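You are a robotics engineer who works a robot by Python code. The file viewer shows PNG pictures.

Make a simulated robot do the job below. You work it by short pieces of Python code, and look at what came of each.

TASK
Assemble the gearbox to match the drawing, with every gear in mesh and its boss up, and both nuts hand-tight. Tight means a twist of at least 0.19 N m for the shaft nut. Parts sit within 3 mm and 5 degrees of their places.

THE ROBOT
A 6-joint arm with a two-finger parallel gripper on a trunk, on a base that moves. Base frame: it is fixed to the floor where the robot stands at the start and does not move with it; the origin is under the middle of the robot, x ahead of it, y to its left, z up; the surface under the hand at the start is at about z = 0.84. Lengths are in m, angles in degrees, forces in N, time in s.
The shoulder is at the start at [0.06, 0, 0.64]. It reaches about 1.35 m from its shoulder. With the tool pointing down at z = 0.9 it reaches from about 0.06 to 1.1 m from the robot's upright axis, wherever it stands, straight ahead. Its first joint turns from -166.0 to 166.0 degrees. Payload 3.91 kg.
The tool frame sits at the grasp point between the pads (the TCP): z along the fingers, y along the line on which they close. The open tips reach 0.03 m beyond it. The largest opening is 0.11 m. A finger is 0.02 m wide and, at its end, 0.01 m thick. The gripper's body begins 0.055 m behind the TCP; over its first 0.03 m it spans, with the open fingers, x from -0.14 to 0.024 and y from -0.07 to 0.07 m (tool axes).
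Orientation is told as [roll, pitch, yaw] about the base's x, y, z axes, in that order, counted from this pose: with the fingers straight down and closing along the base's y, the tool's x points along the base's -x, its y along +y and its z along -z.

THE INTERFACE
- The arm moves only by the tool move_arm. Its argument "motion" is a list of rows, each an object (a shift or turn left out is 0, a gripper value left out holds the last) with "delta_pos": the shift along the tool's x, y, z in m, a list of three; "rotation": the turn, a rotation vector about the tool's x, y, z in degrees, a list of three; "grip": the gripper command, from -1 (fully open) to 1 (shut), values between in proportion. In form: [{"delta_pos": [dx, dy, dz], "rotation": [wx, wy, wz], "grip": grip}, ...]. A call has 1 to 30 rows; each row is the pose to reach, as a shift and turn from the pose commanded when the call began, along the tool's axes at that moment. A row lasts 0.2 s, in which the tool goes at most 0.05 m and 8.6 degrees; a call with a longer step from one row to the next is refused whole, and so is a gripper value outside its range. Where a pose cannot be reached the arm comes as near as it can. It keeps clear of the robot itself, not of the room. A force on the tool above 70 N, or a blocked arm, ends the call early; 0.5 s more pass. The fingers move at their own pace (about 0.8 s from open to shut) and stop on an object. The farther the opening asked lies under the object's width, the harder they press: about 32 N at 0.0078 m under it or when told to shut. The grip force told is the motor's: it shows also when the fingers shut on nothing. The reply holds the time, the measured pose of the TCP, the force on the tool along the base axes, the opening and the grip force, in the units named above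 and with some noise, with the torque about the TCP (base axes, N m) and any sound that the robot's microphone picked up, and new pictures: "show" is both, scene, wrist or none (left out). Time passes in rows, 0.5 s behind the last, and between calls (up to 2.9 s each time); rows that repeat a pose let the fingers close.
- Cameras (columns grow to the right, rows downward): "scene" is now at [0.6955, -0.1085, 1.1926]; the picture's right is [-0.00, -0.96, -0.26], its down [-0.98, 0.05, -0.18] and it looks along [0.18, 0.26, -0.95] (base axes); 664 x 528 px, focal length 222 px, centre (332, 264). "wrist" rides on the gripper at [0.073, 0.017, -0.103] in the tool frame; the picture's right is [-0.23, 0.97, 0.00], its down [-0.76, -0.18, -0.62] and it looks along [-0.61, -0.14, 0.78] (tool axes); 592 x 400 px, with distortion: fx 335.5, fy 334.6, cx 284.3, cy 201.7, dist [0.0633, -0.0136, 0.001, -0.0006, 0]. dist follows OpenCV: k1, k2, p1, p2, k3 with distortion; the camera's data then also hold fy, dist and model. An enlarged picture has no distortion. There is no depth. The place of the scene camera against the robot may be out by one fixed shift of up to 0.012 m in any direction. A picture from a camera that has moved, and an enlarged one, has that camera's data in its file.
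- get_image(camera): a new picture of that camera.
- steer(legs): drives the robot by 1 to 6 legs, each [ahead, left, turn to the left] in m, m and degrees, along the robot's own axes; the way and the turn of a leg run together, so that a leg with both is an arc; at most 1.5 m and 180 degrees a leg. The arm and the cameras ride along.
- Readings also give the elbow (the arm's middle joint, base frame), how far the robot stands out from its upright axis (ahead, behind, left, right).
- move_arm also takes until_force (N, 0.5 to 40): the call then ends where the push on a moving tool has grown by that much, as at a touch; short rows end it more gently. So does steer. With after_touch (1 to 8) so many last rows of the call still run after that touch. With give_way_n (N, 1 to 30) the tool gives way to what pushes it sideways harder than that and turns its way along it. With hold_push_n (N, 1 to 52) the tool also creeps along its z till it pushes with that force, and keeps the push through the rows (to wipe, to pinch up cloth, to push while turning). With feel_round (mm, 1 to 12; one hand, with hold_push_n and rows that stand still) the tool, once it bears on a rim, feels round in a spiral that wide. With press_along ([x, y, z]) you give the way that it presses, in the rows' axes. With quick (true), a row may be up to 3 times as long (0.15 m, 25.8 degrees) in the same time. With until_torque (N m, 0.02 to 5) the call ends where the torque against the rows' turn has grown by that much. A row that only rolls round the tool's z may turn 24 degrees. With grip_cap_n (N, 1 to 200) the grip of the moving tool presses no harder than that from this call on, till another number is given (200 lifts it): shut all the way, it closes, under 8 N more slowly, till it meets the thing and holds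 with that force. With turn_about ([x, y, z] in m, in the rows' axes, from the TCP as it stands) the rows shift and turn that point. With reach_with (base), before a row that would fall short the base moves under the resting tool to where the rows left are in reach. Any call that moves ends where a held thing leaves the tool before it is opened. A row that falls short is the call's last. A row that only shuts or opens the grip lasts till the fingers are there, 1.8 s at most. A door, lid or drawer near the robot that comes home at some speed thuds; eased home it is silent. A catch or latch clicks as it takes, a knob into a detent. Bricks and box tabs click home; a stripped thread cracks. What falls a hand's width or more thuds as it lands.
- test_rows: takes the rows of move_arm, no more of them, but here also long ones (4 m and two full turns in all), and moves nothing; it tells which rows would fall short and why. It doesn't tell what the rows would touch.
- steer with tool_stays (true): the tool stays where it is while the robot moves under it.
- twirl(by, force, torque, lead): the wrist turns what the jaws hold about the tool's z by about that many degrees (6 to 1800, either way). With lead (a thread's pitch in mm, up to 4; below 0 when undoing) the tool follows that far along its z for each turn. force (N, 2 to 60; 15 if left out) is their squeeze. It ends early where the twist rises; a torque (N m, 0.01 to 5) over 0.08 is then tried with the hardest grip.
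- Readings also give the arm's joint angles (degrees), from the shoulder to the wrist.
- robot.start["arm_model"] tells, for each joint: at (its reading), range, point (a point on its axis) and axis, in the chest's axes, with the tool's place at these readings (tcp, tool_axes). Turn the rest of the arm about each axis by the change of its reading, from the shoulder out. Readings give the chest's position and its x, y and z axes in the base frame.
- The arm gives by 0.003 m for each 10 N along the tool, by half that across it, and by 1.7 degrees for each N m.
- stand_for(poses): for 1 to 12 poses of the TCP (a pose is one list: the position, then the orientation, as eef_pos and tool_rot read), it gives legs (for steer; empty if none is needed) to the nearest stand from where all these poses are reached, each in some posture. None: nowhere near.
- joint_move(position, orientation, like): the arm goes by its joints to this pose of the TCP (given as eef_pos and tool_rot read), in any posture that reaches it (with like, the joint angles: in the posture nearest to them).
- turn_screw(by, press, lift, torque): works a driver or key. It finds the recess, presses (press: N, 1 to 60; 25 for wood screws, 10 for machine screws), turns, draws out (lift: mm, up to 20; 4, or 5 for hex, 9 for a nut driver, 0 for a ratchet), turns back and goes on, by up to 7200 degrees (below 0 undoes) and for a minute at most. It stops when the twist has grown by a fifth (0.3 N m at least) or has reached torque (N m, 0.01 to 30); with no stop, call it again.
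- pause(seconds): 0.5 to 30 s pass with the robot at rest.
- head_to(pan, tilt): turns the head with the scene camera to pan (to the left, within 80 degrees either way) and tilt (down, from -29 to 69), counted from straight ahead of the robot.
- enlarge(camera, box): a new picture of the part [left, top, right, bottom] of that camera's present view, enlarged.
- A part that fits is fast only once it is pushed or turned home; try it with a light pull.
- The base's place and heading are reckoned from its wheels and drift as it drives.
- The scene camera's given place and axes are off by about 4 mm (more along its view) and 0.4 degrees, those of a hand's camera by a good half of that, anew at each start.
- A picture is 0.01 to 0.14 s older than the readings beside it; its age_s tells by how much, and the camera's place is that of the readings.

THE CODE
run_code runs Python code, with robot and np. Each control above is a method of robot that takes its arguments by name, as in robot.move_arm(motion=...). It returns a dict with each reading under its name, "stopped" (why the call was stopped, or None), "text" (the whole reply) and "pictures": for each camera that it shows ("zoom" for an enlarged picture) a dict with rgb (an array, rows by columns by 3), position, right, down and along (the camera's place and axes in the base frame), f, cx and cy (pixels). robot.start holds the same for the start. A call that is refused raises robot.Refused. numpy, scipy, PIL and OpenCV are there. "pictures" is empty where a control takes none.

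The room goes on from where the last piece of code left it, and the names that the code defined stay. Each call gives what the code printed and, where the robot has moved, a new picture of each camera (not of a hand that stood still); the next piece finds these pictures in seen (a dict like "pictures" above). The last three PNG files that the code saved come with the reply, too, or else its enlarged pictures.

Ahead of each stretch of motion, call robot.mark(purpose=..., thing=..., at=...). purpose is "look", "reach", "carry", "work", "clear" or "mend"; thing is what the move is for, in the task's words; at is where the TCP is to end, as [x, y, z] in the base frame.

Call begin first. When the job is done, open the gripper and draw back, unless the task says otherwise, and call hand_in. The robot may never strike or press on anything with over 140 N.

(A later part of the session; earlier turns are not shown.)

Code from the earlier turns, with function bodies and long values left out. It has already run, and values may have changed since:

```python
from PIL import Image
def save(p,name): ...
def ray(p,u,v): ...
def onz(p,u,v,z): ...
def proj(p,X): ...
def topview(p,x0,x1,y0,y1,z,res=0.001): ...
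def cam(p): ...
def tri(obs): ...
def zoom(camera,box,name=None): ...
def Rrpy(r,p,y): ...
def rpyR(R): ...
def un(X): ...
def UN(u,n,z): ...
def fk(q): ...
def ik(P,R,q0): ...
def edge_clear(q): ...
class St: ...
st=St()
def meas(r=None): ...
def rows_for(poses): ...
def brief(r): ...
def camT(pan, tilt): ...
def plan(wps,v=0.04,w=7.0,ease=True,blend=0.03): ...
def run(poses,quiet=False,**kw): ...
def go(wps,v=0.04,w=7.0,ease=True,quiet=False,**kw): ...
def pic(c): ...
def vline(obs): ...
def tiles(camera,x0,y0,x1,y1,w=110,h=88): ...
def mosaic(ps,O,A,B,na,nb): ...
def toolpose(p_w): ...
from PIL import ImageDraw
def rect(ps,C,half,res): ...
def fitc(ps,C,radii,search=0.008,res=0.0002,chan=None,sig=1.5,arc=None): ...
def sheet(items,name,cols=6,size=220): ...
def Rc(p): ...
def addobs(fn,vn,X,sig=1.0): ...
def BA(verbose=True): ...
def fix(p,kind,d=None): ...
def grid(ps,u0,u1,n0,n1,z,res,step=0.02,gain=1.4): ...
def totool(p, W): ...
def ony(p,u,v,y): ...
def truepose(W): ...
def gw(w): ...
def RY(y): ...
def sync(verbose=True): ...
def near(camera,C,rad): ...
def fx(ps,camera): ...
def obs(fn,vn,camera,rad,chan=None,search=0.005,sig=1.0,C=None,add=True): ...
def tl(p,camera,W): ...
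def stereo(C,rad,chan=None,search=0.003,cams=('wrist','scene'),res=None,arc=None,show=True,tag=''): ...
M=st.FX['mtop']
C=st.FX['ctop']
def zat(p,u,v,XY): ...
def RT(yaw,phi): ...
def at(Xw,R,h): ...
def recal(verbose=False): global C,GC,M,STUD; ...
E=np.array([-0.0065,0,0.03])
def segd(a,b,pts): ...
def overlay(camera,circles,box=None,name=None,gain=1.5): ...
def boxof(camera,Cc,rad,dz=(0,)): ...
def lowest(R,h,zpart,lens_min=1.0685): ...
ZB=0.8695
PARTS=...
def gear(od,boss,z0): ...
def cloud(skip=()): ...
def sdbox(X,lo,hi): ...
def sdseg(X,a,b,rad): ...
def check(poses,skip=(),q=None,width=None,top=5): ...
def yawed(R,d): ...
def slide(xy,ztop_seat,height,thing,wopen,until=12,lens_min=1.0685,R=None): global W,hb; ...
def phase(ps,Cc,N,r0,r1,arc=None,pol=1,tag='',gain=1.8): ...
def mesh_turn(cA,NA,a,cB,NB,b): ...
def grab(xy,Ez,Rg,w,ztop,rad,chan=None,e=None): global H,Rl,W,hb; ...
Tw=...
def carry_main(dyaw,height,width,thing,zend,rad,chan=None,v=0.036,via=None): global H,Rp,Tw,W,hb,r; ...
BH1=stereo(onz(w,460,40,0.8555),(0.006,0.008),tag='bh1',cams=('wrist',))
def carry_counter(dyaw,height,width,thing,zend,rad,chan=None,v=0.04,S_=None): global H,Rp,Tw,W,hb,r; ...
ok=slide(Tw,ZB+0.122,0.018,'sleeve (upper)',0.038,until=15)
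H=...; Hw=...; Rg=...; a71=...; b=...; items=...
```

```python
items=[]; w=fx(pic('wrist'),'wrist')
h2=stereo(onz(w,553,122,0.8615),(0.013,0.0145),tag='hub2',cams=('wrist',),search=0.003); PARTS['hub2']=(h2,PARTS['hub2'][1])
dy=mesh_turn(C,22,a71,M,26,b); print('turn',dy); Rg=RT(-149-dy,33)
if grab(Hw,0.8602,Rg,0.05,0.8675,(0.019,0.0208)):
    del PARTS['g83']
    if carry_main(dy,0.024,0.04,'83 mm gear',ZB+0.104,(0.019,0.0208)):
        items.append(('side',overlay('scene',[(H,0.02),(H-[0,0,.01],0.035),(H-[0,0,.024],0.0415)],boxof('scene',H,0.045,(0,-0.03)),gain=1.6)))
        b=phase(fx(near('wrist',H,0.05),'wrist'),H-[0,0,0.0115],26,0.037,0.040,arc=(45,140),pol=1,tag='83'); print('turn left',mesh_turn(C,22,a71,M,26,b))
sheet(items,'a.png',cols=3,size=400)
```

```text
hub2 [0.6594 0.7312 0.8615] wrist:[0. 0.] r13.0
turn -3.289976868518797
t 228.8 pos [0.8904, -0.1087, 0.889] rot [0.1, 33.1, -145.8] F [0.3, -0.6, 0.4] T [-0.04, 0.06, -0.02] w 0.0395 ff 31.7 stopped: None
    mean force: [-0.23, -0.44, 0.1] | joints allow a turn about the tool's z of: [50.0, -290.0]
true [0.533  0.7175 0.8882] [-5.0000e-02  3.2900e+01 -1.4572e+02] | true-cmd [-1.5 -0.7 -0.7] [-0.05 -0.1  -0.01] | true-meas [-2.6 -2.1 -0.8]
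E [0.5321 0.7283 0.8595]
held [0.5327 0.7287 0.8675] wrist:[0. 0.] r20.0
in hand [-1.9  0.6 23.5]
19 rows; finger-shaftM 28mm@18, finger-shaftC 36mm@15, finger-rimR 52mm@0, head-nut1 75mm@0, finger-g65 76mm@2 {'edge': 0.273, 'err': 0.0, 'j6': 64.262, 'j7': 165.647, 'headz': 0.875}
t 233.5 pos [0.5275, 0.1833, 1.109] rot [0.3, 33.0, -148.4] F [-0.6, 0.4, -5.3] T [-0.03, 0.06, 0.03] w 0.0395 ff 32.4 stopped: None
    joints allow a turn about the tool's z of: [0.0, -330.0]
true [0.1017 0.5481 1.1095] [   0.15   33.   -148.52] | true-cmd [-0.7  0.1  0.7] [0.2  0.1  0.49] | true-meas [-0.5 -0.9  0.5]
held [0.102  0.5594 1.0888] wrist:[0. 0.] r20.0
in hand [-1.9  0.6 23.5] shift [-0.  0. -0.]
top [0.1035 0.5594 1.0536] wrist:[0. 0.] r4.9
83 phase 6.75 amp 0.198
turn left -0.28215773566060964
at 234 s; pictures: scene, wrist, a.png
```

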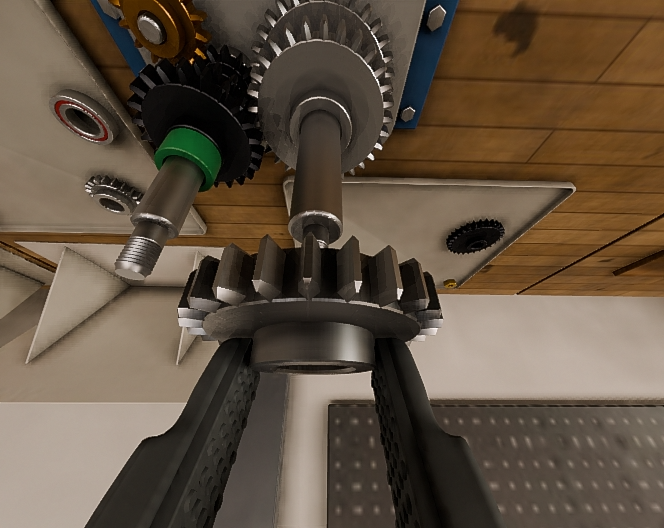

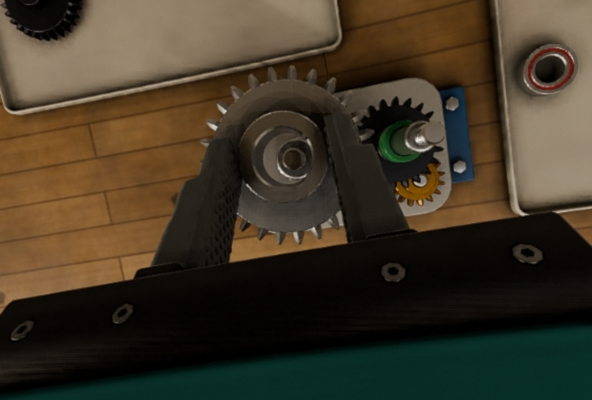

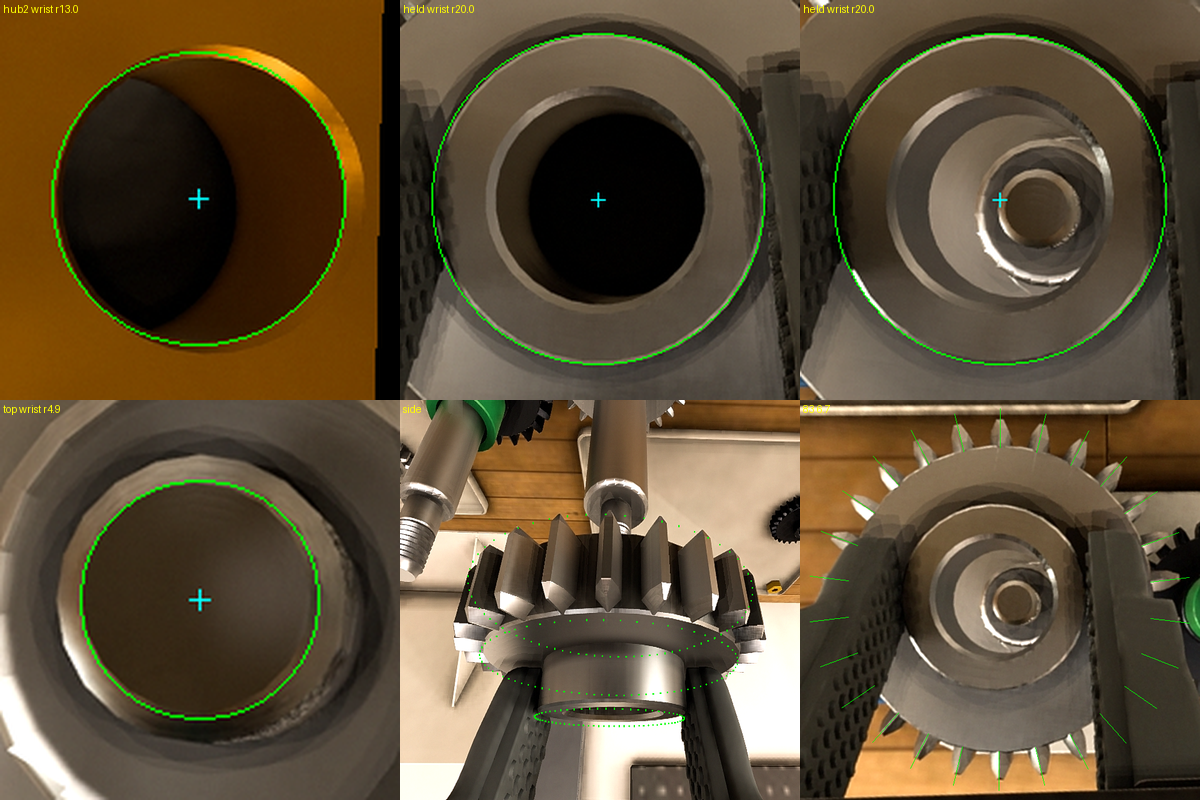

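```python
ok=slide(Tw,ZB+0.104,0.024,'83 mm gear',0.05,until=15)
if ok:
    PARTS['g83']=(M,gear(.083,.04,ZB+.080)); W=sync(); items=[]
    overlay('scene',[(np.r_[M[:2],ZB+.104],0.02),(np.r_[M[:2],ZB+.094],0.035),(np.r_[C[:2],ZB+.094],0.029),(np.r_[C[:2],ZB+.122],0.0135)],[0,130,500,440],'b.png',gain=2)
    c=PARTS['hub2'][0]
    for yaw in (-165,-170,-175): check([(at(np.r_[c[:2],0.851],RT(yaw,31),E),RT(yaw,31),gw(0.066))],skip=('hub2',))
    Rg=RT(-172,32)
    wps=[(at(UN(0.105,0.505,1.005),st.R,E),st.R,gw(0.052)),(at(UN(0.22,0.50,1.01),RT(-149,33),E),RT(-149,33),gw(0.058)),(at(UN(0.61,0.70,0.94),RT(-169,32),E),RT(-169,32),gw(0.066)),(at(np.r_[c[:2],0.905],Rg,E),Rg,gw(0.066)),(at(np.r_[c[:2],0.88],Rg,E),Rg,gw(0.066),0.025)]
    ps=plan(wps,v=0.045); m=check(ps)
    if m>0.003:
        robot.mark(purpose='reach',thing='hub (upper)',at=at(np.r_[c[:2],0.851],Rg,E).tolist())
        r=run(ps); W=sync()
        Hw=stereo(np.r_[c[:2],0.8615],(0.027,0.030),tag='hub2',search=0.004,cams=('wrist',))
        items.append(('rim',grid(fx(near('wrist',Hw,0.07),'wrist'),0.62,0.73,0.68,0.79,0.855,0.0002,step=0.01)))
        sheet(items,'a.png',cols=2,size=550)
```

```text
release top at 0.974
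t 238.5 pos [0.5289, 0.1816, 0.9951] rot [-0.3, 32.8, -149.5] F [-4.8, 3.8, -1.4] T [0.08, 0.05, 0.09] w 0.0395 ff 32.3 stopped: None
    joints allow a turn about the tool's z of: [10.0, -330.0]
true [0.1029 0.5479 0.9941] [  -0.46   32.84 -149.68] | true-cmd [-0.3 -0.3 -0.7] [-0.41 -0.05 -0.67] | true-meas [-1.4 -1.5 -1. ]
top z 0.9733
t 239.9 pos [0.5292, 0.1812, 0.9953] rot [-0.3, 32.7, -149.6] F [-0.2, -0.1, -0.2] T [-0.01, 0.0, 0.01] w 0.0503 ff 0.1 stopped: None
    mean force: [-0.9, 0.77, -1.2] | joints allow a turn about the tool's z of: [0.0, -330.0]
true [0.1034 0.5479 0.9942] [  -0.45   32.73 -149.71] | true-cmd [0.5 0.  0.1] [ 0.01 -0.12 -0.03] | true-meas [-1.4 -1.5 -1.1]
1 rows; finger-rimR 2mm@0, head-rimR 16mm@0, rail-rimR 60mm@0, body-rimR 78mm@0, wrist-rimR 112mm@0 {'edge': 0.25, 'err': 0.0, 'j6': 49.105, 'j7': 137.741, 'headz': 0.864}
1 rows; finger-rimR 3mm@0, head-rimR 25mm@0, rail-rimR 60mm@0, body-rimR 80mm@0, wrist-rimR 115mm@0 {'edge': 0.251, 'err': 0.0, 'j6': 47.047, 'j7': 144.456, 'headz': 0.864}
1 rows; finger-rimR 3mm@0, head-rimR 34mm@0, rail-rimR 60mm@0, body-rimR 83mm@0, wrist-rimR 118mm@0 {'edge': 0.252, 'err': 0.0, 'j6': 45.308, 'j7': 151.581, 'headz': 0.864}
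18 rows; finger-g83 7mm@0, finger-hub2 17mm@17, finger-shaftM 27mm@1, rail-shaftC 27mm@0, finger-shaftC 36mm@4 {'edge': 0.255, 'err': 0.0, 'j6': 57.767, 'j7': 163.64, 'headz': 0.891}
t 244.9 pos [0.9533, -0.2114, 0.9118] rot [0.1, 32.4, -171.7] F [-0.2, 0.2, 0.0] T [0.0, 0.0, 0.0] w 0.0657 ff 0.1 stopped: None
    joints allow a turn about the tool's z of: [20.0, -320.0]
true [0.654  0.7245 0.9115] [-8.0000e-02  3.2310e+01 -1.7178e+02] | true-cmd [-1.6  2.9  2.6] [-0.08  0.31  0.22] | true-meas [-2.   1.1 -0.3]
hub2 [0.6574 0.7328 0.8615] wrist:[0. 0.] r29.2
at 245 s; pictures: scene, wrist, b.png, a.png
```

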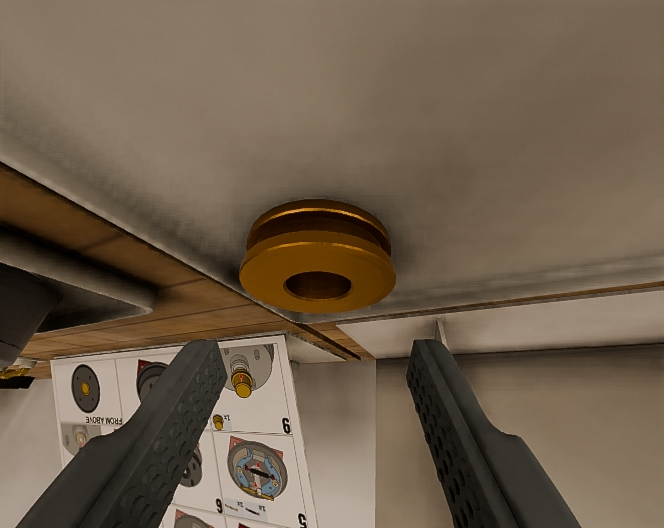

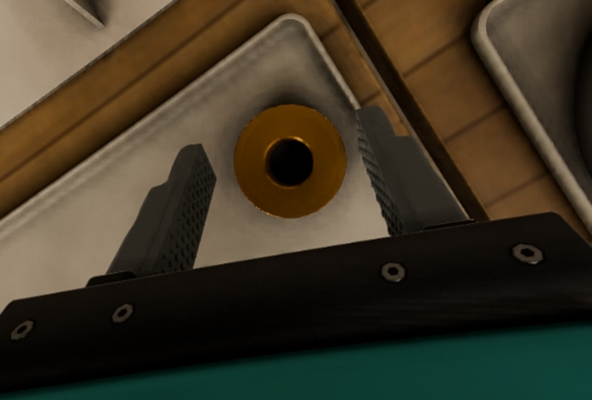

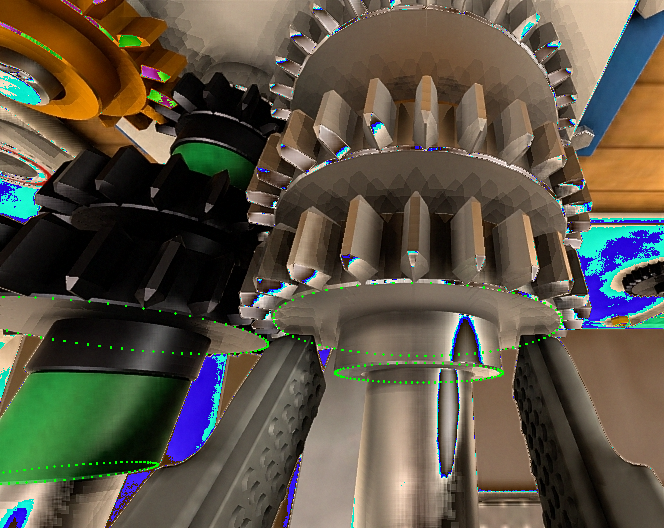

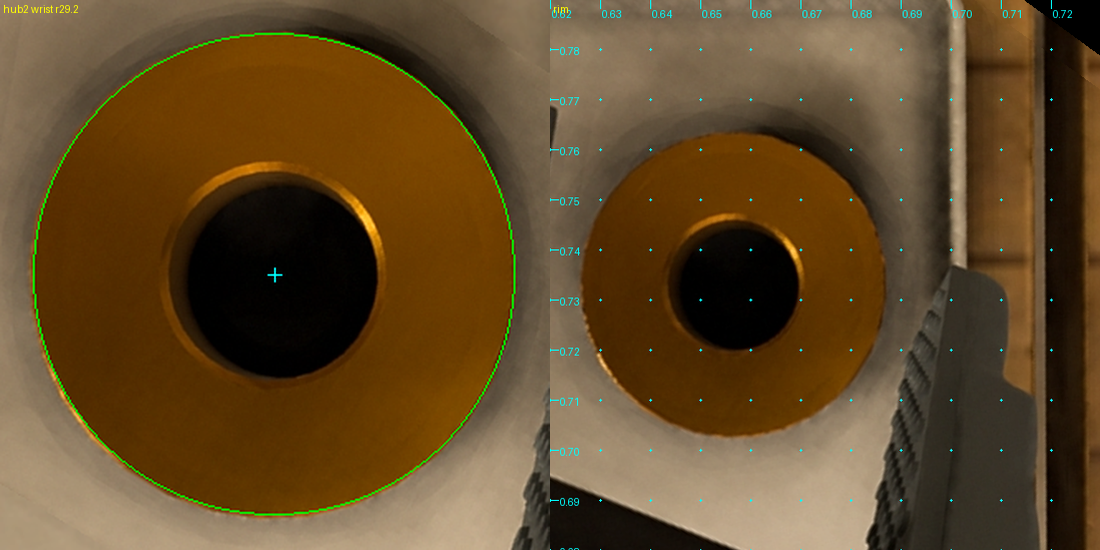

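```python
def overlay(camera,circles,box=None,name=None,gain=1.5):
    p=pic(camera) if box is None else zoom(camera,box); q=fx(p,camera)
    im=Image.fromarray(np.clip(np.asarray(p['rgb']).astype(float)*gain,0,255).astype(np.uint8)); d=ImageDraw.Draw(im)
    th=np.linspace(0,2*np.pi,73)
    for Cc,rad in circles:
        for a in proj(q,np.array(Cc)+rad*np.c_[np.cos(th),np.sin(th),0*th]): d.ellipse([a[0]-0.7,a[1]-0.7,a[0]+0.7,a[1]+0.7],fill=(0,255,0))
    if name: im.save(name)
    return im
items=[]; Rg=RT(-181,32)
r=go([(at(np.r_[Hw[:2],0.868],Rg,E),Rg,gw(0.066))],v=0.015,w=5); W=sync()
if grab(Hw,0.8528,Rg,0.066,0.8615,(0.027,0.030)):
    del PARTS['hub2']
    if carry_main(32,0.018,0.058,'hub (upper)',ZB+0.122,(0.027,0.030),v=0.04):
        items.append(('side',overlay('scene',[(H,0.029),(H-[0,0,.018],0.029),(M,0.0047)],boxof('scene',H,0.035,(0,-0.04)),gain=1.8)))
sheet(items,'a.png',cols=4,size=350)
```

```text
t 246.1 pos [0.953, -0.2101, 0.8972] rot [0.3, 32.1, 179.1] F [0.4, -0.6, 0.7] T [0.02, 0.02, -0.02] w 0.0657 ff 0.1 stopped: None
    joints allow a turn about the tool's z of: [10.0, -330.0]
true [0.6527 0.7211 0.8963] [1.600e-01 3.214e+01 1.790e+02] | true-cmd [ 0.6 -2.8 -0.6] [ 0.16  0.14 -0.  ] | true-meas [-2.  -2.6 -0.9]
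t 248.1 pos [0.9552, -0.2073, 0.8822] rot [0.2, 32.1, 179.1] F [0.7, -0.9, -1.3] T [-0.02, 0.0, -0.03] w 0.0578 ff 31.9 stopped: None
    mean force: [0.04, -0.63, -0.11] | joints allow a turn about the tool's z of: [10.0, -330.0]
true [0.6527 0.7271 0.883 ] [1.2000e-01 3.2050e+01 1.7895e+02] | true-cmd [0.6 3.3 1.3] [ 0.12  0.05 -0.05] | true-meas [-0.6  0.1  0.8]
E [0.6581 0.736  0.8541]
held [0.6571 0.7336 0.8615] wrist:[0. 0.] r29.4
in hand [-4.7  0.4 22.4]
20 rows; finger-rimR 14mm@0, finger-shaftM 28mm@18, finger-shaftC 30mm@15, head-rimR 49mm@0, rail-rimR 71mm@0 {'edge': 0.252, 'err': 0.0, 'j6': 64.287, 'j7': 166.126, 'headz': 0.871}
t 253.3 pos [0.5288, 0.1832, 1.1038] rot [0.0, 32.0, -149.2] F [-0.1, -0.4, -3.2] T [-0.01, 0.02, -0.04] w 0.0578 ff 32.0 stopped: None
    joints allow a turn about the tool's z of: [0.0, -330.0]
true [0.1026 0.5493 1.1036] [  -0.21   31.98 -149.33] | true-cmd [ 0.2 -2.1  0.1] [-0.34 -0.07 -0.27] | true-meas [-0.3 -0.8 -0.2]
held [0.103  0.5568 1.0821] wrist:[0. 0.] r29.2
in hand [-5.1  0.6 22.2] shift [-0.3  0.2 -0.2]
top [0.1024 0.5598 1.0536] wrist:[0. 0.] r4.6
at 253 s; pictures: scene, wrist, a.png
```

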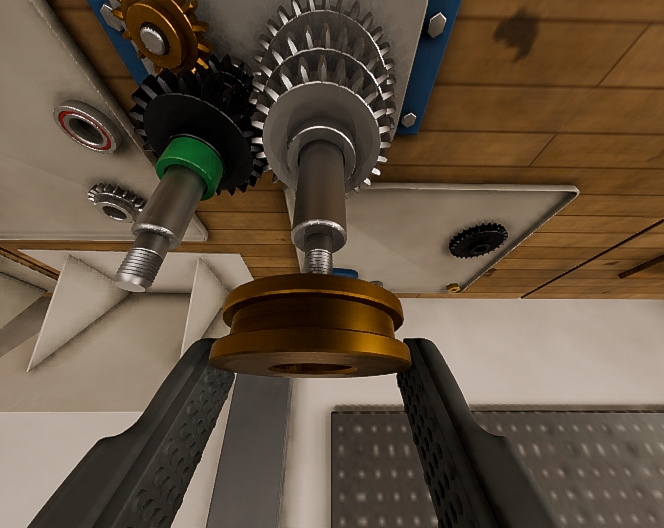

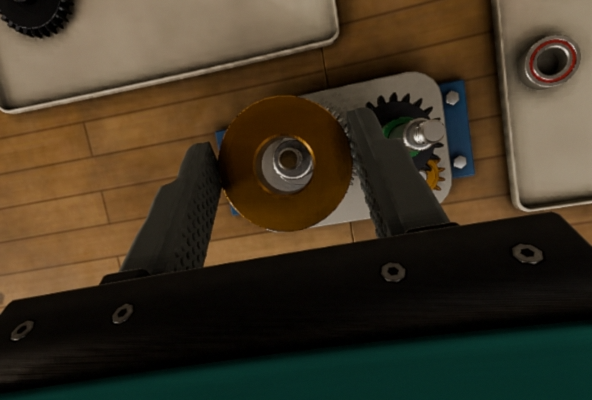

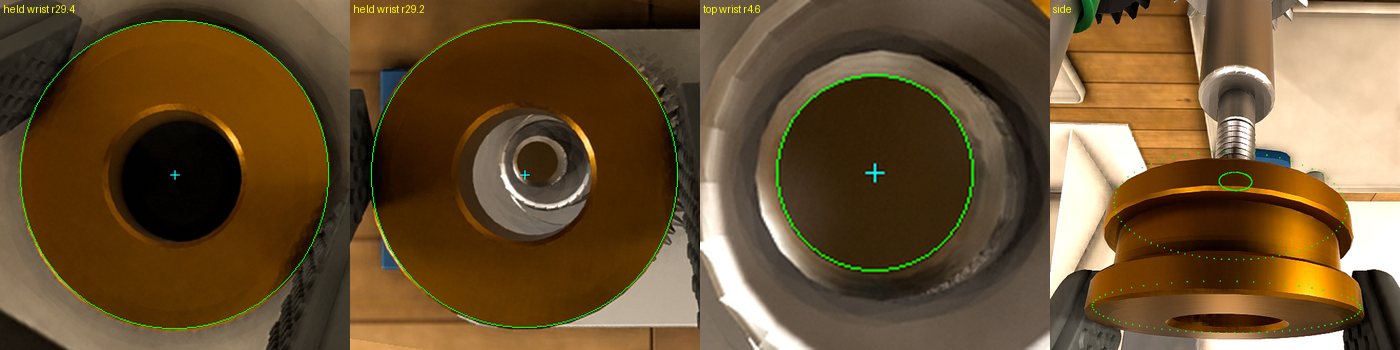

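```python
ok=slide(Tw,ZB+0.122,0.018,'hub (upper)',0.067,until=15)
if ok:
    PARTS['hub2']=(M,[(.029,ZB+.104,ZB+.122)]); W=sync(); items=[]
    overlay('scene',[(np.r_[M[:2],ZB+.122],0.029),(np.r_[M[:2],ZB+.094],0.035),(np.r_[C[:2],ZB+.122],0.0135)],[0,130,500,440],'b.png',gain=1.8)
    c=PARTS['g65'][0]; Rg=RT(-147,32)
    check([(at(np.r_[c[:2],0.860],Rg,E),Rg,gw(0.05))],skip=('g65',))
    wps=[(at(UN(0.105,0.505,1.02),st.R,E),st.R,gw(0.067)),(at(UN(0.255,0.505,1.02),RT(-149,32),E),RT(-149,32),gw(0.058)),(at(UN(0.375,0.68,0.945),Rg,E),Rg,gw(0.05)),(at(np.r_[c[:2],0.91],Rg,E),Rg,gw(0.05)),(at(np.r_[c[:2],0.885],Rg,E),Rg,gw(0.05),0.025)]
    ps=plan(wps,v=0.045); m=check(ps)
    if m>0.003:
        robot.mark(purpose='reach',thing='65 mm gear',at=at(np.r_[c[:2],0.860],Rg,E).tolist())
        r=run(ps); W=sync()
        Hw=stereo(np.r_[c[:2],0.8675],(0.019,0.0208),tag='g65',search=0.004,cams=('wrist',))
        b=phase(fx(near('wrist',Hw,0.045),'wrist'),Hw-[0,0,0.0115],20,0.028,0.031,arc=(40,150),pol=1,tag='65')
        sheet(items,'a.png',cols=3,size=450)
```

```text
release top at 0.992
t 257.4 pos [0.5318, 0.184, 1.0144] rot [0.3, 31.9, -149.0] F [-2.0, 0.7, -1.6] T [-0.03, 0.06, -0.03] w 0.0578 ff 32.0 stopped: None
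    joints allow a turn about the tool's z of: [0.0, -330.0]
true [0.1026 0.5517 1.0138] [   0.22   31.89 -149.03] | true-cmd [ 0.7 -0.5  0.3] [ 0.1  -0.17  0.02] | true-meas [-1.1 -1.4 -0.6]
top z 0.9923
t 258.0 pos [0.532, 0.1836, 1.0144] rot [0.3, 31.9, -149.1] F [-0.1, 1.0, -0.6] T [-0.01, -0.03, 0.0] w 0.0666 ff 0.1 stopped: None
    mean force: [-0.47, 0.49, -1.06] | joints allow a turn about the tool's z of: [0.0, -330.0]
true [0.1031 0.5517 1.0137] [   0.18   31.81 -149.06] | true-cmd [ 0.5 -0.  -0.1] [-0.04 -0.08 -0.03] | true-meas [-1.  -1.4 -0.7]
1 rows; head-B2 14mm@0, finger-rimR 51mm@0, rail-B2 69mm@0, body-B2 83mm@0, wrist-B2 107mm@0 {'edge': 0.3, 'err': 0.0, 'j6': 45.603, 'j7': 126.942, 'headz': 0.871}
14 rows; finger-hub2 5mm@0, finger-g65 17mm@13, finger-shaftM 28mm@2, finger-shaftC 30mm@1, rail-shaftC 34mm@0 {'edge': 0.303, 'err': 0.0, 'j6': 60.013, 'j7': 164.378, 'headz': 0.896}
t 261.5 pos [0.8102, 0.004, 0.9144] rot [0.2, 32.1, -146.6] F [0.1, -0.2, -0.4] T [0.01, 0.01, -0.04] w 0.0496 ff 0.0 stopped: None
    joints allow a turn about the tool's z of: [40.0, -300.0]
true [0.3961 0.7053 0.9159] [   0.22   32.12 -146.84] | true-cmd [-0.9  2.5  2. ] [0.22 0.12 0.16] | true-meas [-1.8 -0.4  1.5]
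g65 [0.3942 0.7124 0.8675] wrist:[0. 0.] r20.2
65 phase 6.0 amp 0.503
at 262 s; pictures: scene, wrist, b.png, a.png
```

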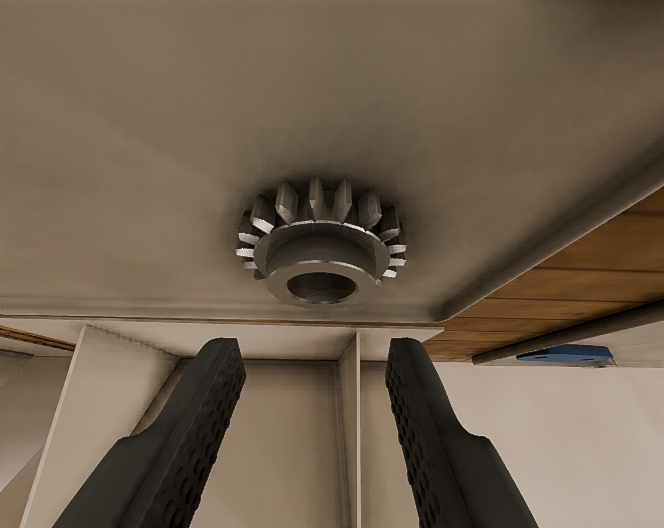

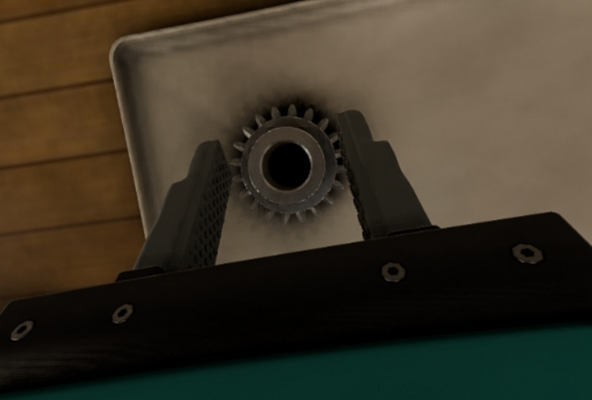

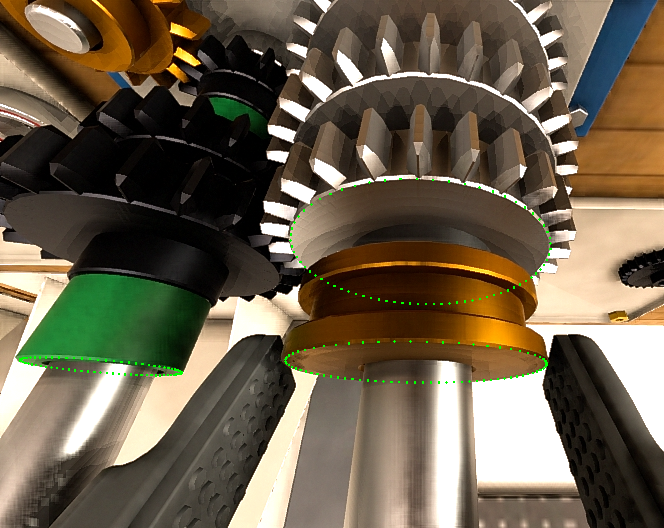

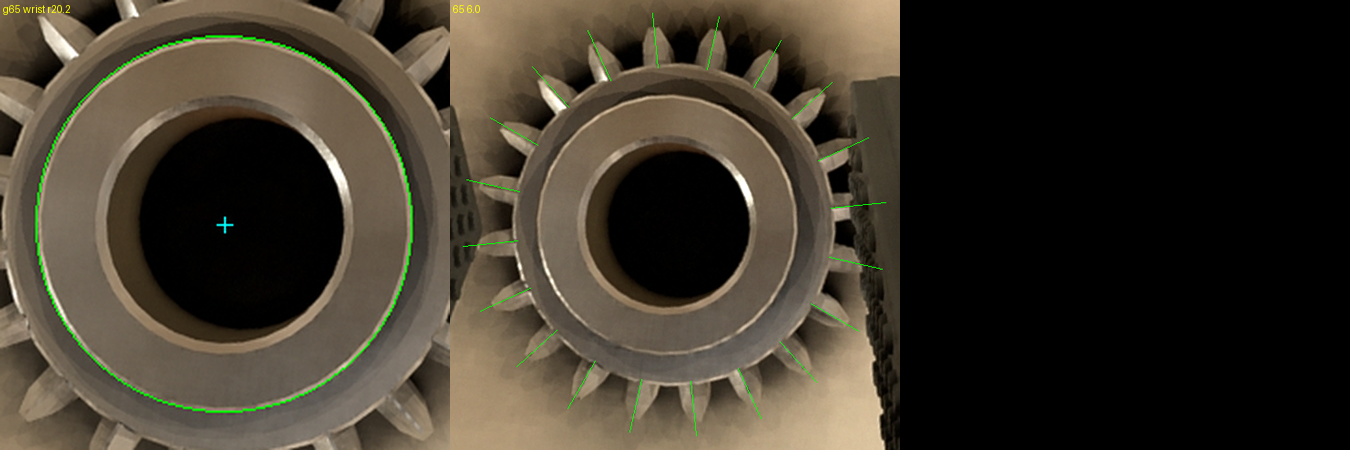

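```python
items=[]
if grab(Hw,0.8602,Rg,0.05,0.8675,(0.019,0.0208)):
    del PARTS['g65']
    if carry_main(0,0.024,0.04,'65 mm gear',ZB+0.146,(0.019,0.0208),v=0.04):
        items.append(('side',overlay('scene',[(H,0.02),(H-[0,0,.01],0.026),(H-[0,0,.024],0.0325)],boxof('scene',H,0.04,(0,-0.03)),gain=1.6)))
sheet(items,'a.png',cols=4,size=350)
```

```text
t 264.1 pos [0.8056, 0.0023, 0.8886] rot [-0.1, 32.1, -146.8] F [0.6, -0.4, 1.4] T [0.12, 0.0, -0.03] w 0.0394 ff 31.8 stopped: None
    mean force: [0.19, -0.17, 1.25] | joints allow a turn about the tool's z of: [40.0, -300.0]
true [0.3966 0.7013 0.8891] [  -0.24   32.02 -147.03] | true-cmd [ 1.8 -0.7  0. ] [-0.24  0.02 -0.03] | true-meas [-0.6  0.4  0.5]
E [0.3959 0.7117 0.8602]
held [0.3963 0.7128 0.8675] wrist:[0. 0.] r20.0
in hand [-1.7  0.5 24.4]
16 rows; head-B2 20mm@0, finger-shaftM 28mm@15, finger-shaftC 37mm@12, finger-rimR 56mm@0, rail-B2 74mm@0 {'edge': 0.302, 'err': 0.0, 'j6': 65.736, 'j7': 162.745, 'headz': 0.877}
t 267.9 pos [0.527, 0.1815, 1.1081] rot [0.2, 32.1, -146.7] F [0.5, -1.0, -3.0] T [0.02, -0.01, -0.04] w 0.0394 ff 31.8 stopped: None
    joints allow a turn about the tool's z of: [10.0, -330.0]
true [0.1015 0.547  1.1078] [ 3.0000e-02  3.1950e+01 -1.4677e+02] | true-cmd [-1.4 -0.8 -1.8] [ 0.27 -0.07  0.26] | true-meas [-2.  -0.7 -0.3]
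held [0.1012 0.5584 1.0862] wrist:[0. 0.] r20.0
in hand [-1.7  0.4 24.4] shift [ 0.  -0.1  0. ]
top [0.1029 0.5591 1.0536] wrist:[0. 0.] r4.7
at 268 s; pictures: scene, wrist, a.png
```

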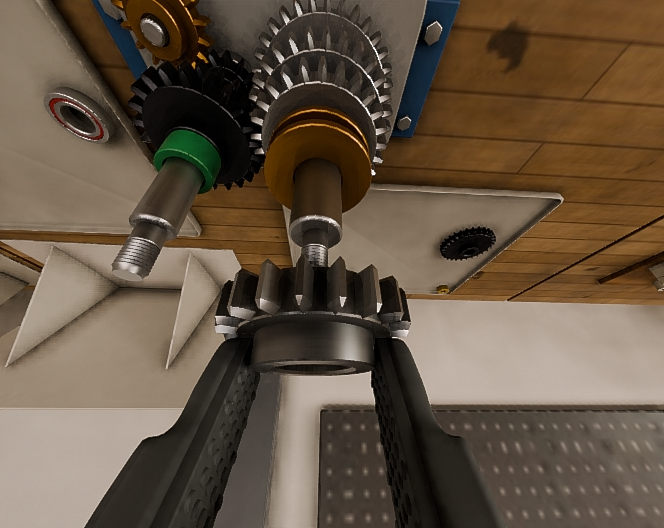

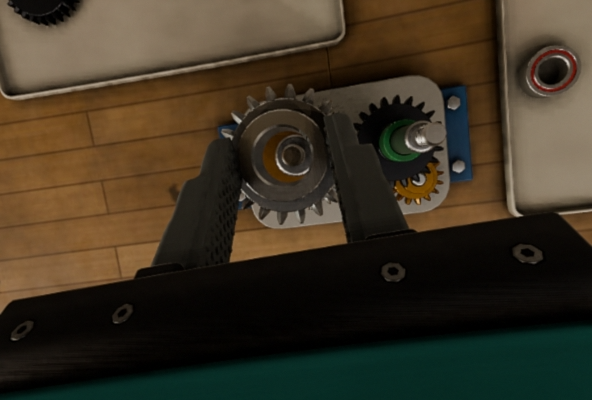

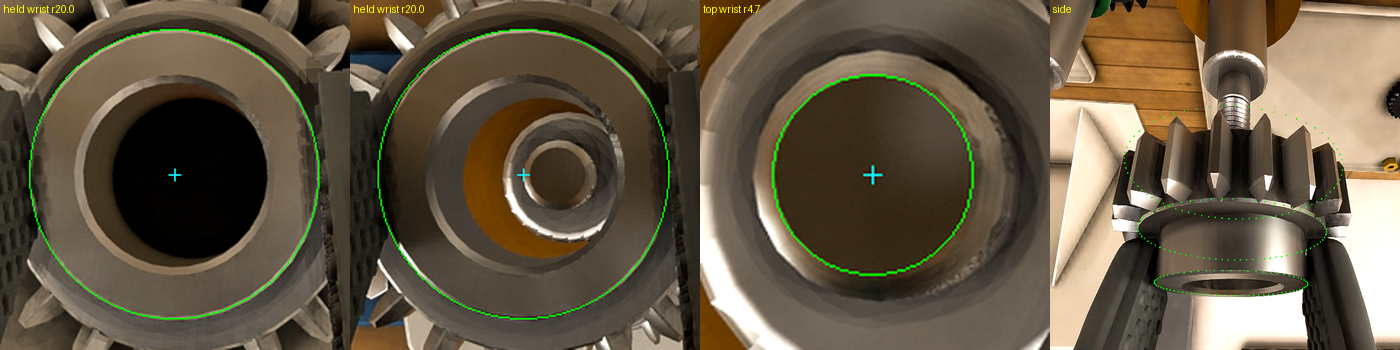

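```python
ok=slide(Tw,ZB+0.146,0.024,'65 mm gear',0.05,until=15)
if ok:
    PARTS['g65']=(M,gear(.065,.04,ZB+.122)); W=sync(); items=[]
    overlay('scene',[(np.r_[M[:2],ZB+.146],0.02),(np.r_[M[:2],ZB+.136],0.026),(np.r_[C[:2],ZB+.122],0.0135)],[0,130,500,440],'b.png',gain=1.8)
    c=PARTS['B2'][0]; Rg=RT(-98,30)
    check([(at(np.r_[c[:2],0.8475],Rg,E),Rg,gw(0.056))],skip=('B2',))
    wps=[(at(UN(0.112,0.515,1.04),st.R,E),st.R,gw(0.052)),(at(UN(0.24,0.51,1.03),RT(-125,31),E),RT(-125,31),gw(0.055)),(at(UN(0.335,0.59,0.945),RT(-102,30),E),RT(-102,30),gw(0.056)),(at(np.r_[c[:2],0.905],Rg,E),Rg,gw(0.056)),(at(np.r_[c[:2],0.875],Rg,E),Rg,gw(0.056),0.025)]
    ps=plan(wps,v=0.04); m=check(ps)
    if m>0.003:
        robot.mark(purpose='reach',thing='ball bearing (large, upper)',at=at(np.r_[c[:2],0.8475],Rg,E).tolist())
        r=run(ps); W=sync()
        Hw=stereo(np.r_[c[:2],0.857],(0.015,0.021),'red',tag='B2',search=0.004,cams=('wrist',))
        H=stereo(Hw,(0.015,0.021),'red',tag='B2',search=0.003)
        sheet(items,'a.png',cols=3,size=300)
```

```text
release top at 1.016
t 271.1 pos [0.528, 0.1815, 1.0381] rot [-0.3, 32.5, -147.0] F [0.2, -1.4, -1.9] T [-0.11, 0.0, 0.01] w 0.0394 ff 32.0 stopped: None
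    joints allow a turn about the tool's z of: [10.0, -330.0]
true [0.1027 0.5476 1.0376] [  -0.5    32.31 -147.19] | true-cmd [-0.5 -0.   0. ] [-0.27  0.29 -0.16] | true-meas [-1.2 -1.  -0.5]
top z 1.0161
t 271.8 pos [0.5277, 0.182, 1.038] rot [-0.4, 32.5, -147.1] F [-1.0, -0.3, -0.5] T [-0.03, -0.01, -0.01] w 0.0503 ff 0.1 stopped: None
    mean force: [-0.09, -0.43, -0.8] | joints allow a turn about the tool's z of: [10.0, -330.0]
true [0.1022 0.5475 1.0375] [  -0.51   32.26 -147.18] | true-cmd [-0.5 -0.  -0.1] [-0.01 -0.05  0.  ] | true-meas [-1.2 -1.  -0.5]
1 rows; finger-rimR 2mm@0, head-rimR 30mm@0, rail-rimR 70mm@0, body-rimR 86mm@0, wrist-rimR 122mm@0 {'edge': 0.311, 'err': 0.0, 'j6': 71.351, 'j7': 76.4, 'headz': 0.862}
13 rows; finger-g65 6mm@0, finger-B2 17mm@12, finger-shaftC 20mm@2, finger-shaftM 24mm@1, head-rimR 48mm@12 {'edge': 0.313, 'err': 0.0, 'j6': 77.446, 'j7': 160.629, 'headz': 0.889}
t 275.0 pos [0.7005, -0.0116, 0.9043] rot [-0.1, 30.1, -98.3] F [-0.8, 0.5, -0.7] T [0.0, -0.01, 0.0] w 0.0553 ff 0.1 stopped: None
    joints allow a turn about the tool's z of: [90.0, -250.0]
true [0.3565 0.6016 0.9049] [ -0.23  29.98 -98.31] | true-cmd [ 2.3 -0.5  0.6] [-0.23 -0.02 -0.31] | true-meas [-0.6 -1.1  0.6]
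B2 [0.3468 0.6068 0.857 ] wrist:[0. 0.] r16.8
B2 [0.3467 0.6067 0.8573] wrist:[0.1 0.1] r19.2 scene:[-0.1 -0.1] r17.0
at 275 s; pictures: scene, wrist, b.png, a.png
```

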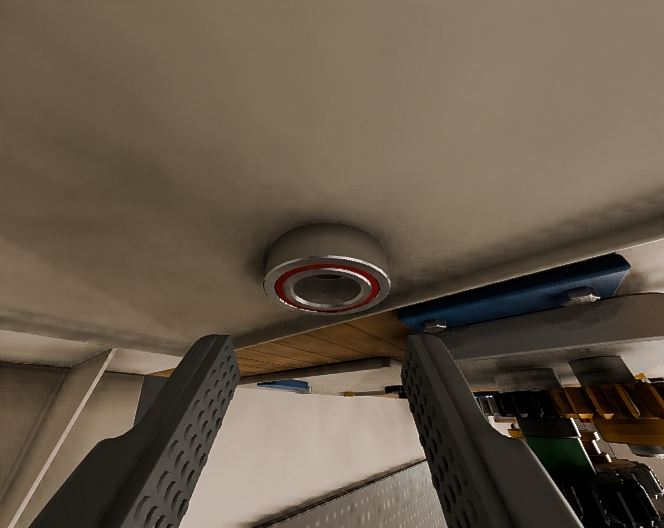

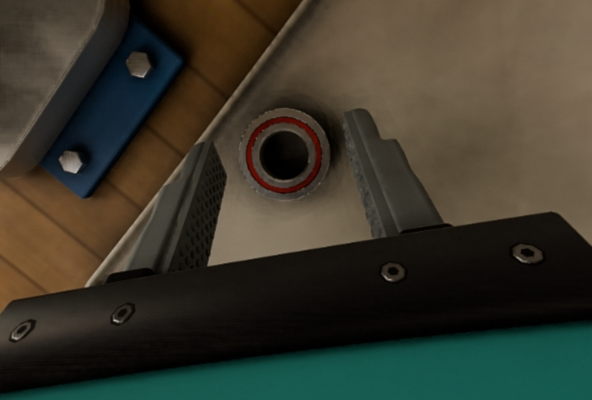

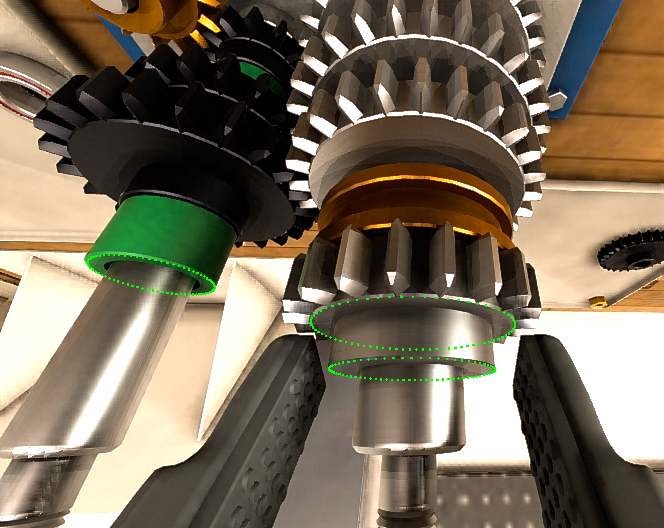

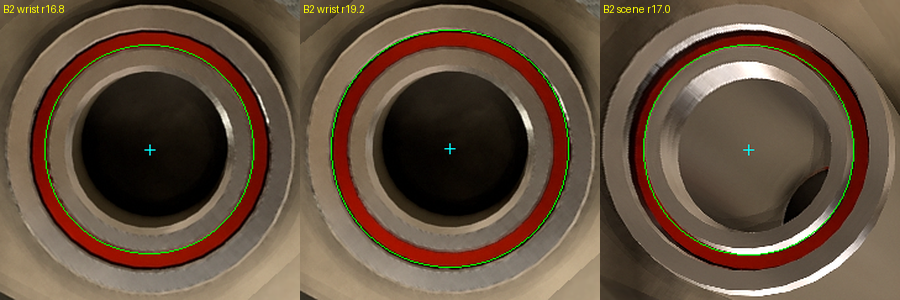

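```python
items=[]; Rg=RT(-93,30)
if grab(Hw,0.8485,Rg,0.055,0.8572,(0.015,0.021),'red'):
    del PARTS['B2']
    if carry_main(-39,0.014,0.047,'ball bearing (large, upper)',ZB+0.160,(0.015,0.021),'red',v=0.04):
        items.append(('side',overlay('scene',[(H,0.0235),(H-[0,0,.014],0.0235),(M,0.0047)],boxof('scene',H,0.03,(0,-0.03)),gain=1.6)))
sheet(items,'a.png',cols=4,size=350)
```

```text
t 278.2 pos [0.6998, -0.0085, 0.8769] rot [0.1, 30.1, -92.6] F [-0.7, -1.0, 1.7] T [-0.02, -0.06, -0.04] w 0.0456 ff 32.3 stopped: None
    mean force: [0.04, -0.31, 0.46] | joints allow a turn about the tool's z of: [100.0, -240.0]
true [0.3549 0.6023 0.8791] [-1.000e-02  2.993e+01 -9.282e+01] | true-cmd [0.2 0.6 1.4] [-0.01 -0.07  0.18] | true-meas [ 0.8 -1.3  2.2]
E [0.347  0.6073 0.8499]
held [0.3467 0.6081 0.8572] wrist:[0. 0.] r16.8
in hand [-2.3  0.4 24. ]
16 rows; finger-rimR 11mm@0, finger-shaftM 22mm@14, finger-shaftC 27mm@12, head-rimR 39mm@0, finger-g71 73mm@6 {'edge': 0.308, 'err': 0.0, 'j6': 76.783, 'j7': 142.894, 'headz': 0.87}
t 282.7 pos [0.5295, 0.1815, 1.0984] rot [0.2, 29.9, -131.7] F [0.0, -0.2, -1.4] T [-0.01, -0.01, 0.0] w 0.0456 ff 32.5 stopped: None
    joints allow a turn about the tool's z of: [30.0, -310.0]
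true [0.103  0.5485 1.0973] [ 2.0000e-02  2.9840e+01 -1.3173e+02] | true-cmd [-2.4 -1.1 -2.6] [ 0.02 -0.09  0.08] | true-meas [-1.7 -1.4 -1.1]
held [0.1003 0.5581 1.0754] wrist:[0. 0.] r16.8
in hand [-2.3  0.4 24. ] shift [-0.  0.  0.]
top [0.1026 0.5585 1.0536] wrist:[0. 0.] r4.7
at 283 s; pictures: scene, wrist, a.png
```

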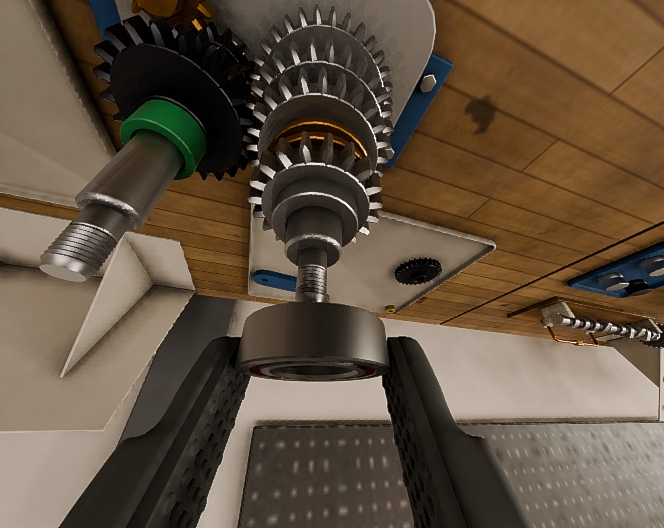

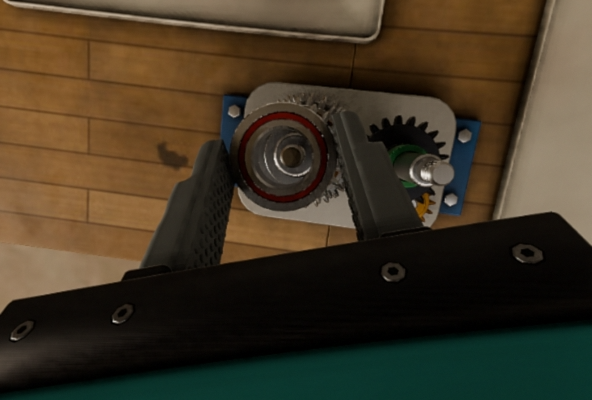

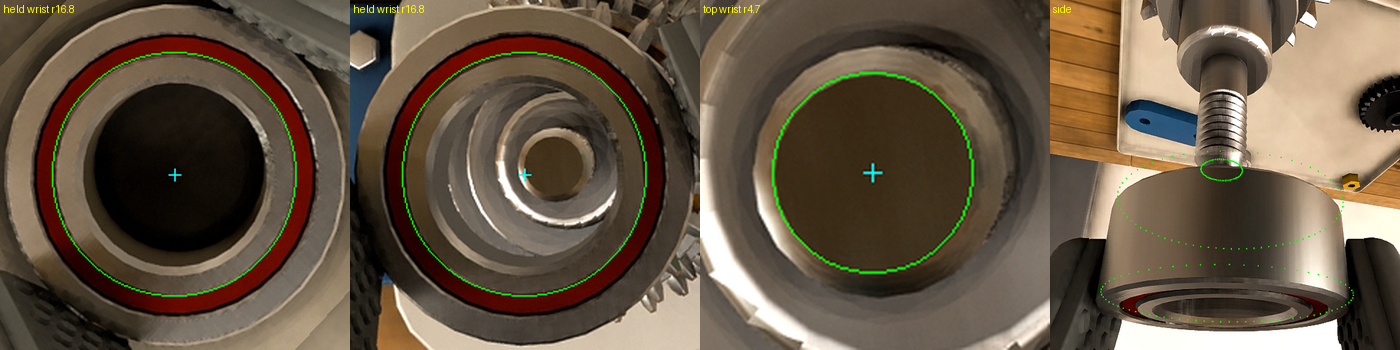

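```python
ok=slide(Tw,ZB+0.160,0.014,'ball bearing (large, upper)',0.057,until=15)
if ok:
    PARTS['B2']=(M,[(.0235,ZB+.146,ZB+.160)]); W=sync(); items=[]
    overlay('scene',[(np.r_[M[:2],ZB+.160],0.0235),(np.r_[M[:2],ZB+.136],0.026),(np.r_[C[:2],ZB+.122],0.0135)],[0,130,500,440],'b.png',gain=1.8)
    a65=phase(fx(near('wrist',np.r_[M[:2],ZB+.134],0.045),'wrist'),np.r_[M[:2],ZB+0.1345],20,0.028,0.031,arc=(55,150),pol=1,tag='65')
    c=PARTS['g89'][0]; Rg=RT(-110,30)
    check([(at(np.r_[c[:2],0.860],Rg,E),Rg,gw(0.04))],skip=('g89',))
    wps=[(at(UN(0.10,0.555,1.072),st.R,E),st.R,gw(0.056)),(at(UN(-0.04,0.66,1.065),RT(-120,30),E),RT(-120,30),gw(0.046)),(at(UN(-0.145,0.772,0.95),Rg,E),Rg,gw(0.04)),(at(np.r_[c[:2],0.91],Rg,E),Rg,gw(0.04)),(at(np.r_[c[:2],0.885],Rg,E),Rg,gw(0.04),0.025)]
    ps=plan(wps,v=0.04); m=check(ps)
    if m>0.003:
        robot.mark(purpose='reach',thing='89 mm gear',at=at(np.r_[c[:2],0.860],Rg,E).tolist())
        r=run(ps); W=sync()
        Hw=stereo(np.r_[c[:2],0.868],(0.0142,0.0152),tag='g89',search=0.005,cams=('wrist',))
        b=phase(fx(near('wrist',Hw,0.052),'wrist'),Hw-[0,0,0.015],28,0.040,0.043,arc=(70,190),pol=-1,tag='89',gain=2.5)
    sheet(items,'a.png',cols=3,size=450)
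```

```text
release top at 1.03
t 284.9 pos [0.5321, 0.1811, 1.0526] rot [0.0, 30.1, -131.7] F [-2.0, 2.1, 0.1] T [0.05, 0.03, 0.04] w 0.0456 ff 31.9 stopped: None
    joints allow a turn about the tool's z of: [30.0, -310.0]
true [0.1067 0.5491 1.0528] [  -0.18   30.04 -131.85] | true-cmd [1.4 0.2 0.9] [-0.17  0.1  -0.03] | true-meas [ 0.4 -2.9  0.2]
top z 1.0309
t 285.5 pos [0.5328, 0.1798, 1.0535] rot [0.6, 29.8, -131.5] F [0.2, 0.7, 0.1] T [-0.01, 0.03, -0.01] w 0.057 ff 0.1 stopped: None
    mean force: [-0.47, 0.77, -0.24] | joints allow a turn about the tool's z of: [30.0, -310.0]
true [0.1059 0.5499 1.0516] [   0.24   29.82 -131.67] | true-cmd [-0.8  0.9 -1.3] [ 0.42 -0.22  0.19] | true-meas [-1.9 -1.9 -1.9]
65 phase 7.35 amp 0.058
1 rows; head-rimL 19mm@0, finger-rimL 41mm@0, rail-rimL 73mm@0, body-rimL 88mm@0, wrist-rimL 116mm@0 {'edge': 0.289, 'err': 0.0, 'j6': 44.421, 'j7': 138.428, 'headz': 0.874}
15 rows; finger-B2 5mm@0, finger-g89 17mm@14, finger-shaftM 22mm@2, head-shaftM 28mm@4, head-rimL 44mm@14 {'edge': 0.292, 'err': 0.0, 'j6': 66.219, 'j7': 147.072, 'headz': 0.899}
t 289.4 pos [0.6049, 0.5261, 0.9165] rot [0.3, 30.2, -110.2] F [0.6, 0.7, -0.8] T [-0.03, 0.0, 0.02] w 0.0397 ff 0.1 stopped: None
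    joints allow a turn about the tool's z of: [30.0, -310.0]
true [-0.1572  0.7819  0.9175] [  -0.     30.05 -110.4 ] | true-cmd [ 0.7 -1.9  3.3] [-0.    0.05 -0.4 ] | true-meas [ 0.1 -4.2  1. ]
g89 [-0.1646  0.7878  0.868 ] wrist:[0. 0.] r14.8
89 phase 4.12 amp 0.007
at 289 s; pictures: scene, wrist, b.png, a.png
```

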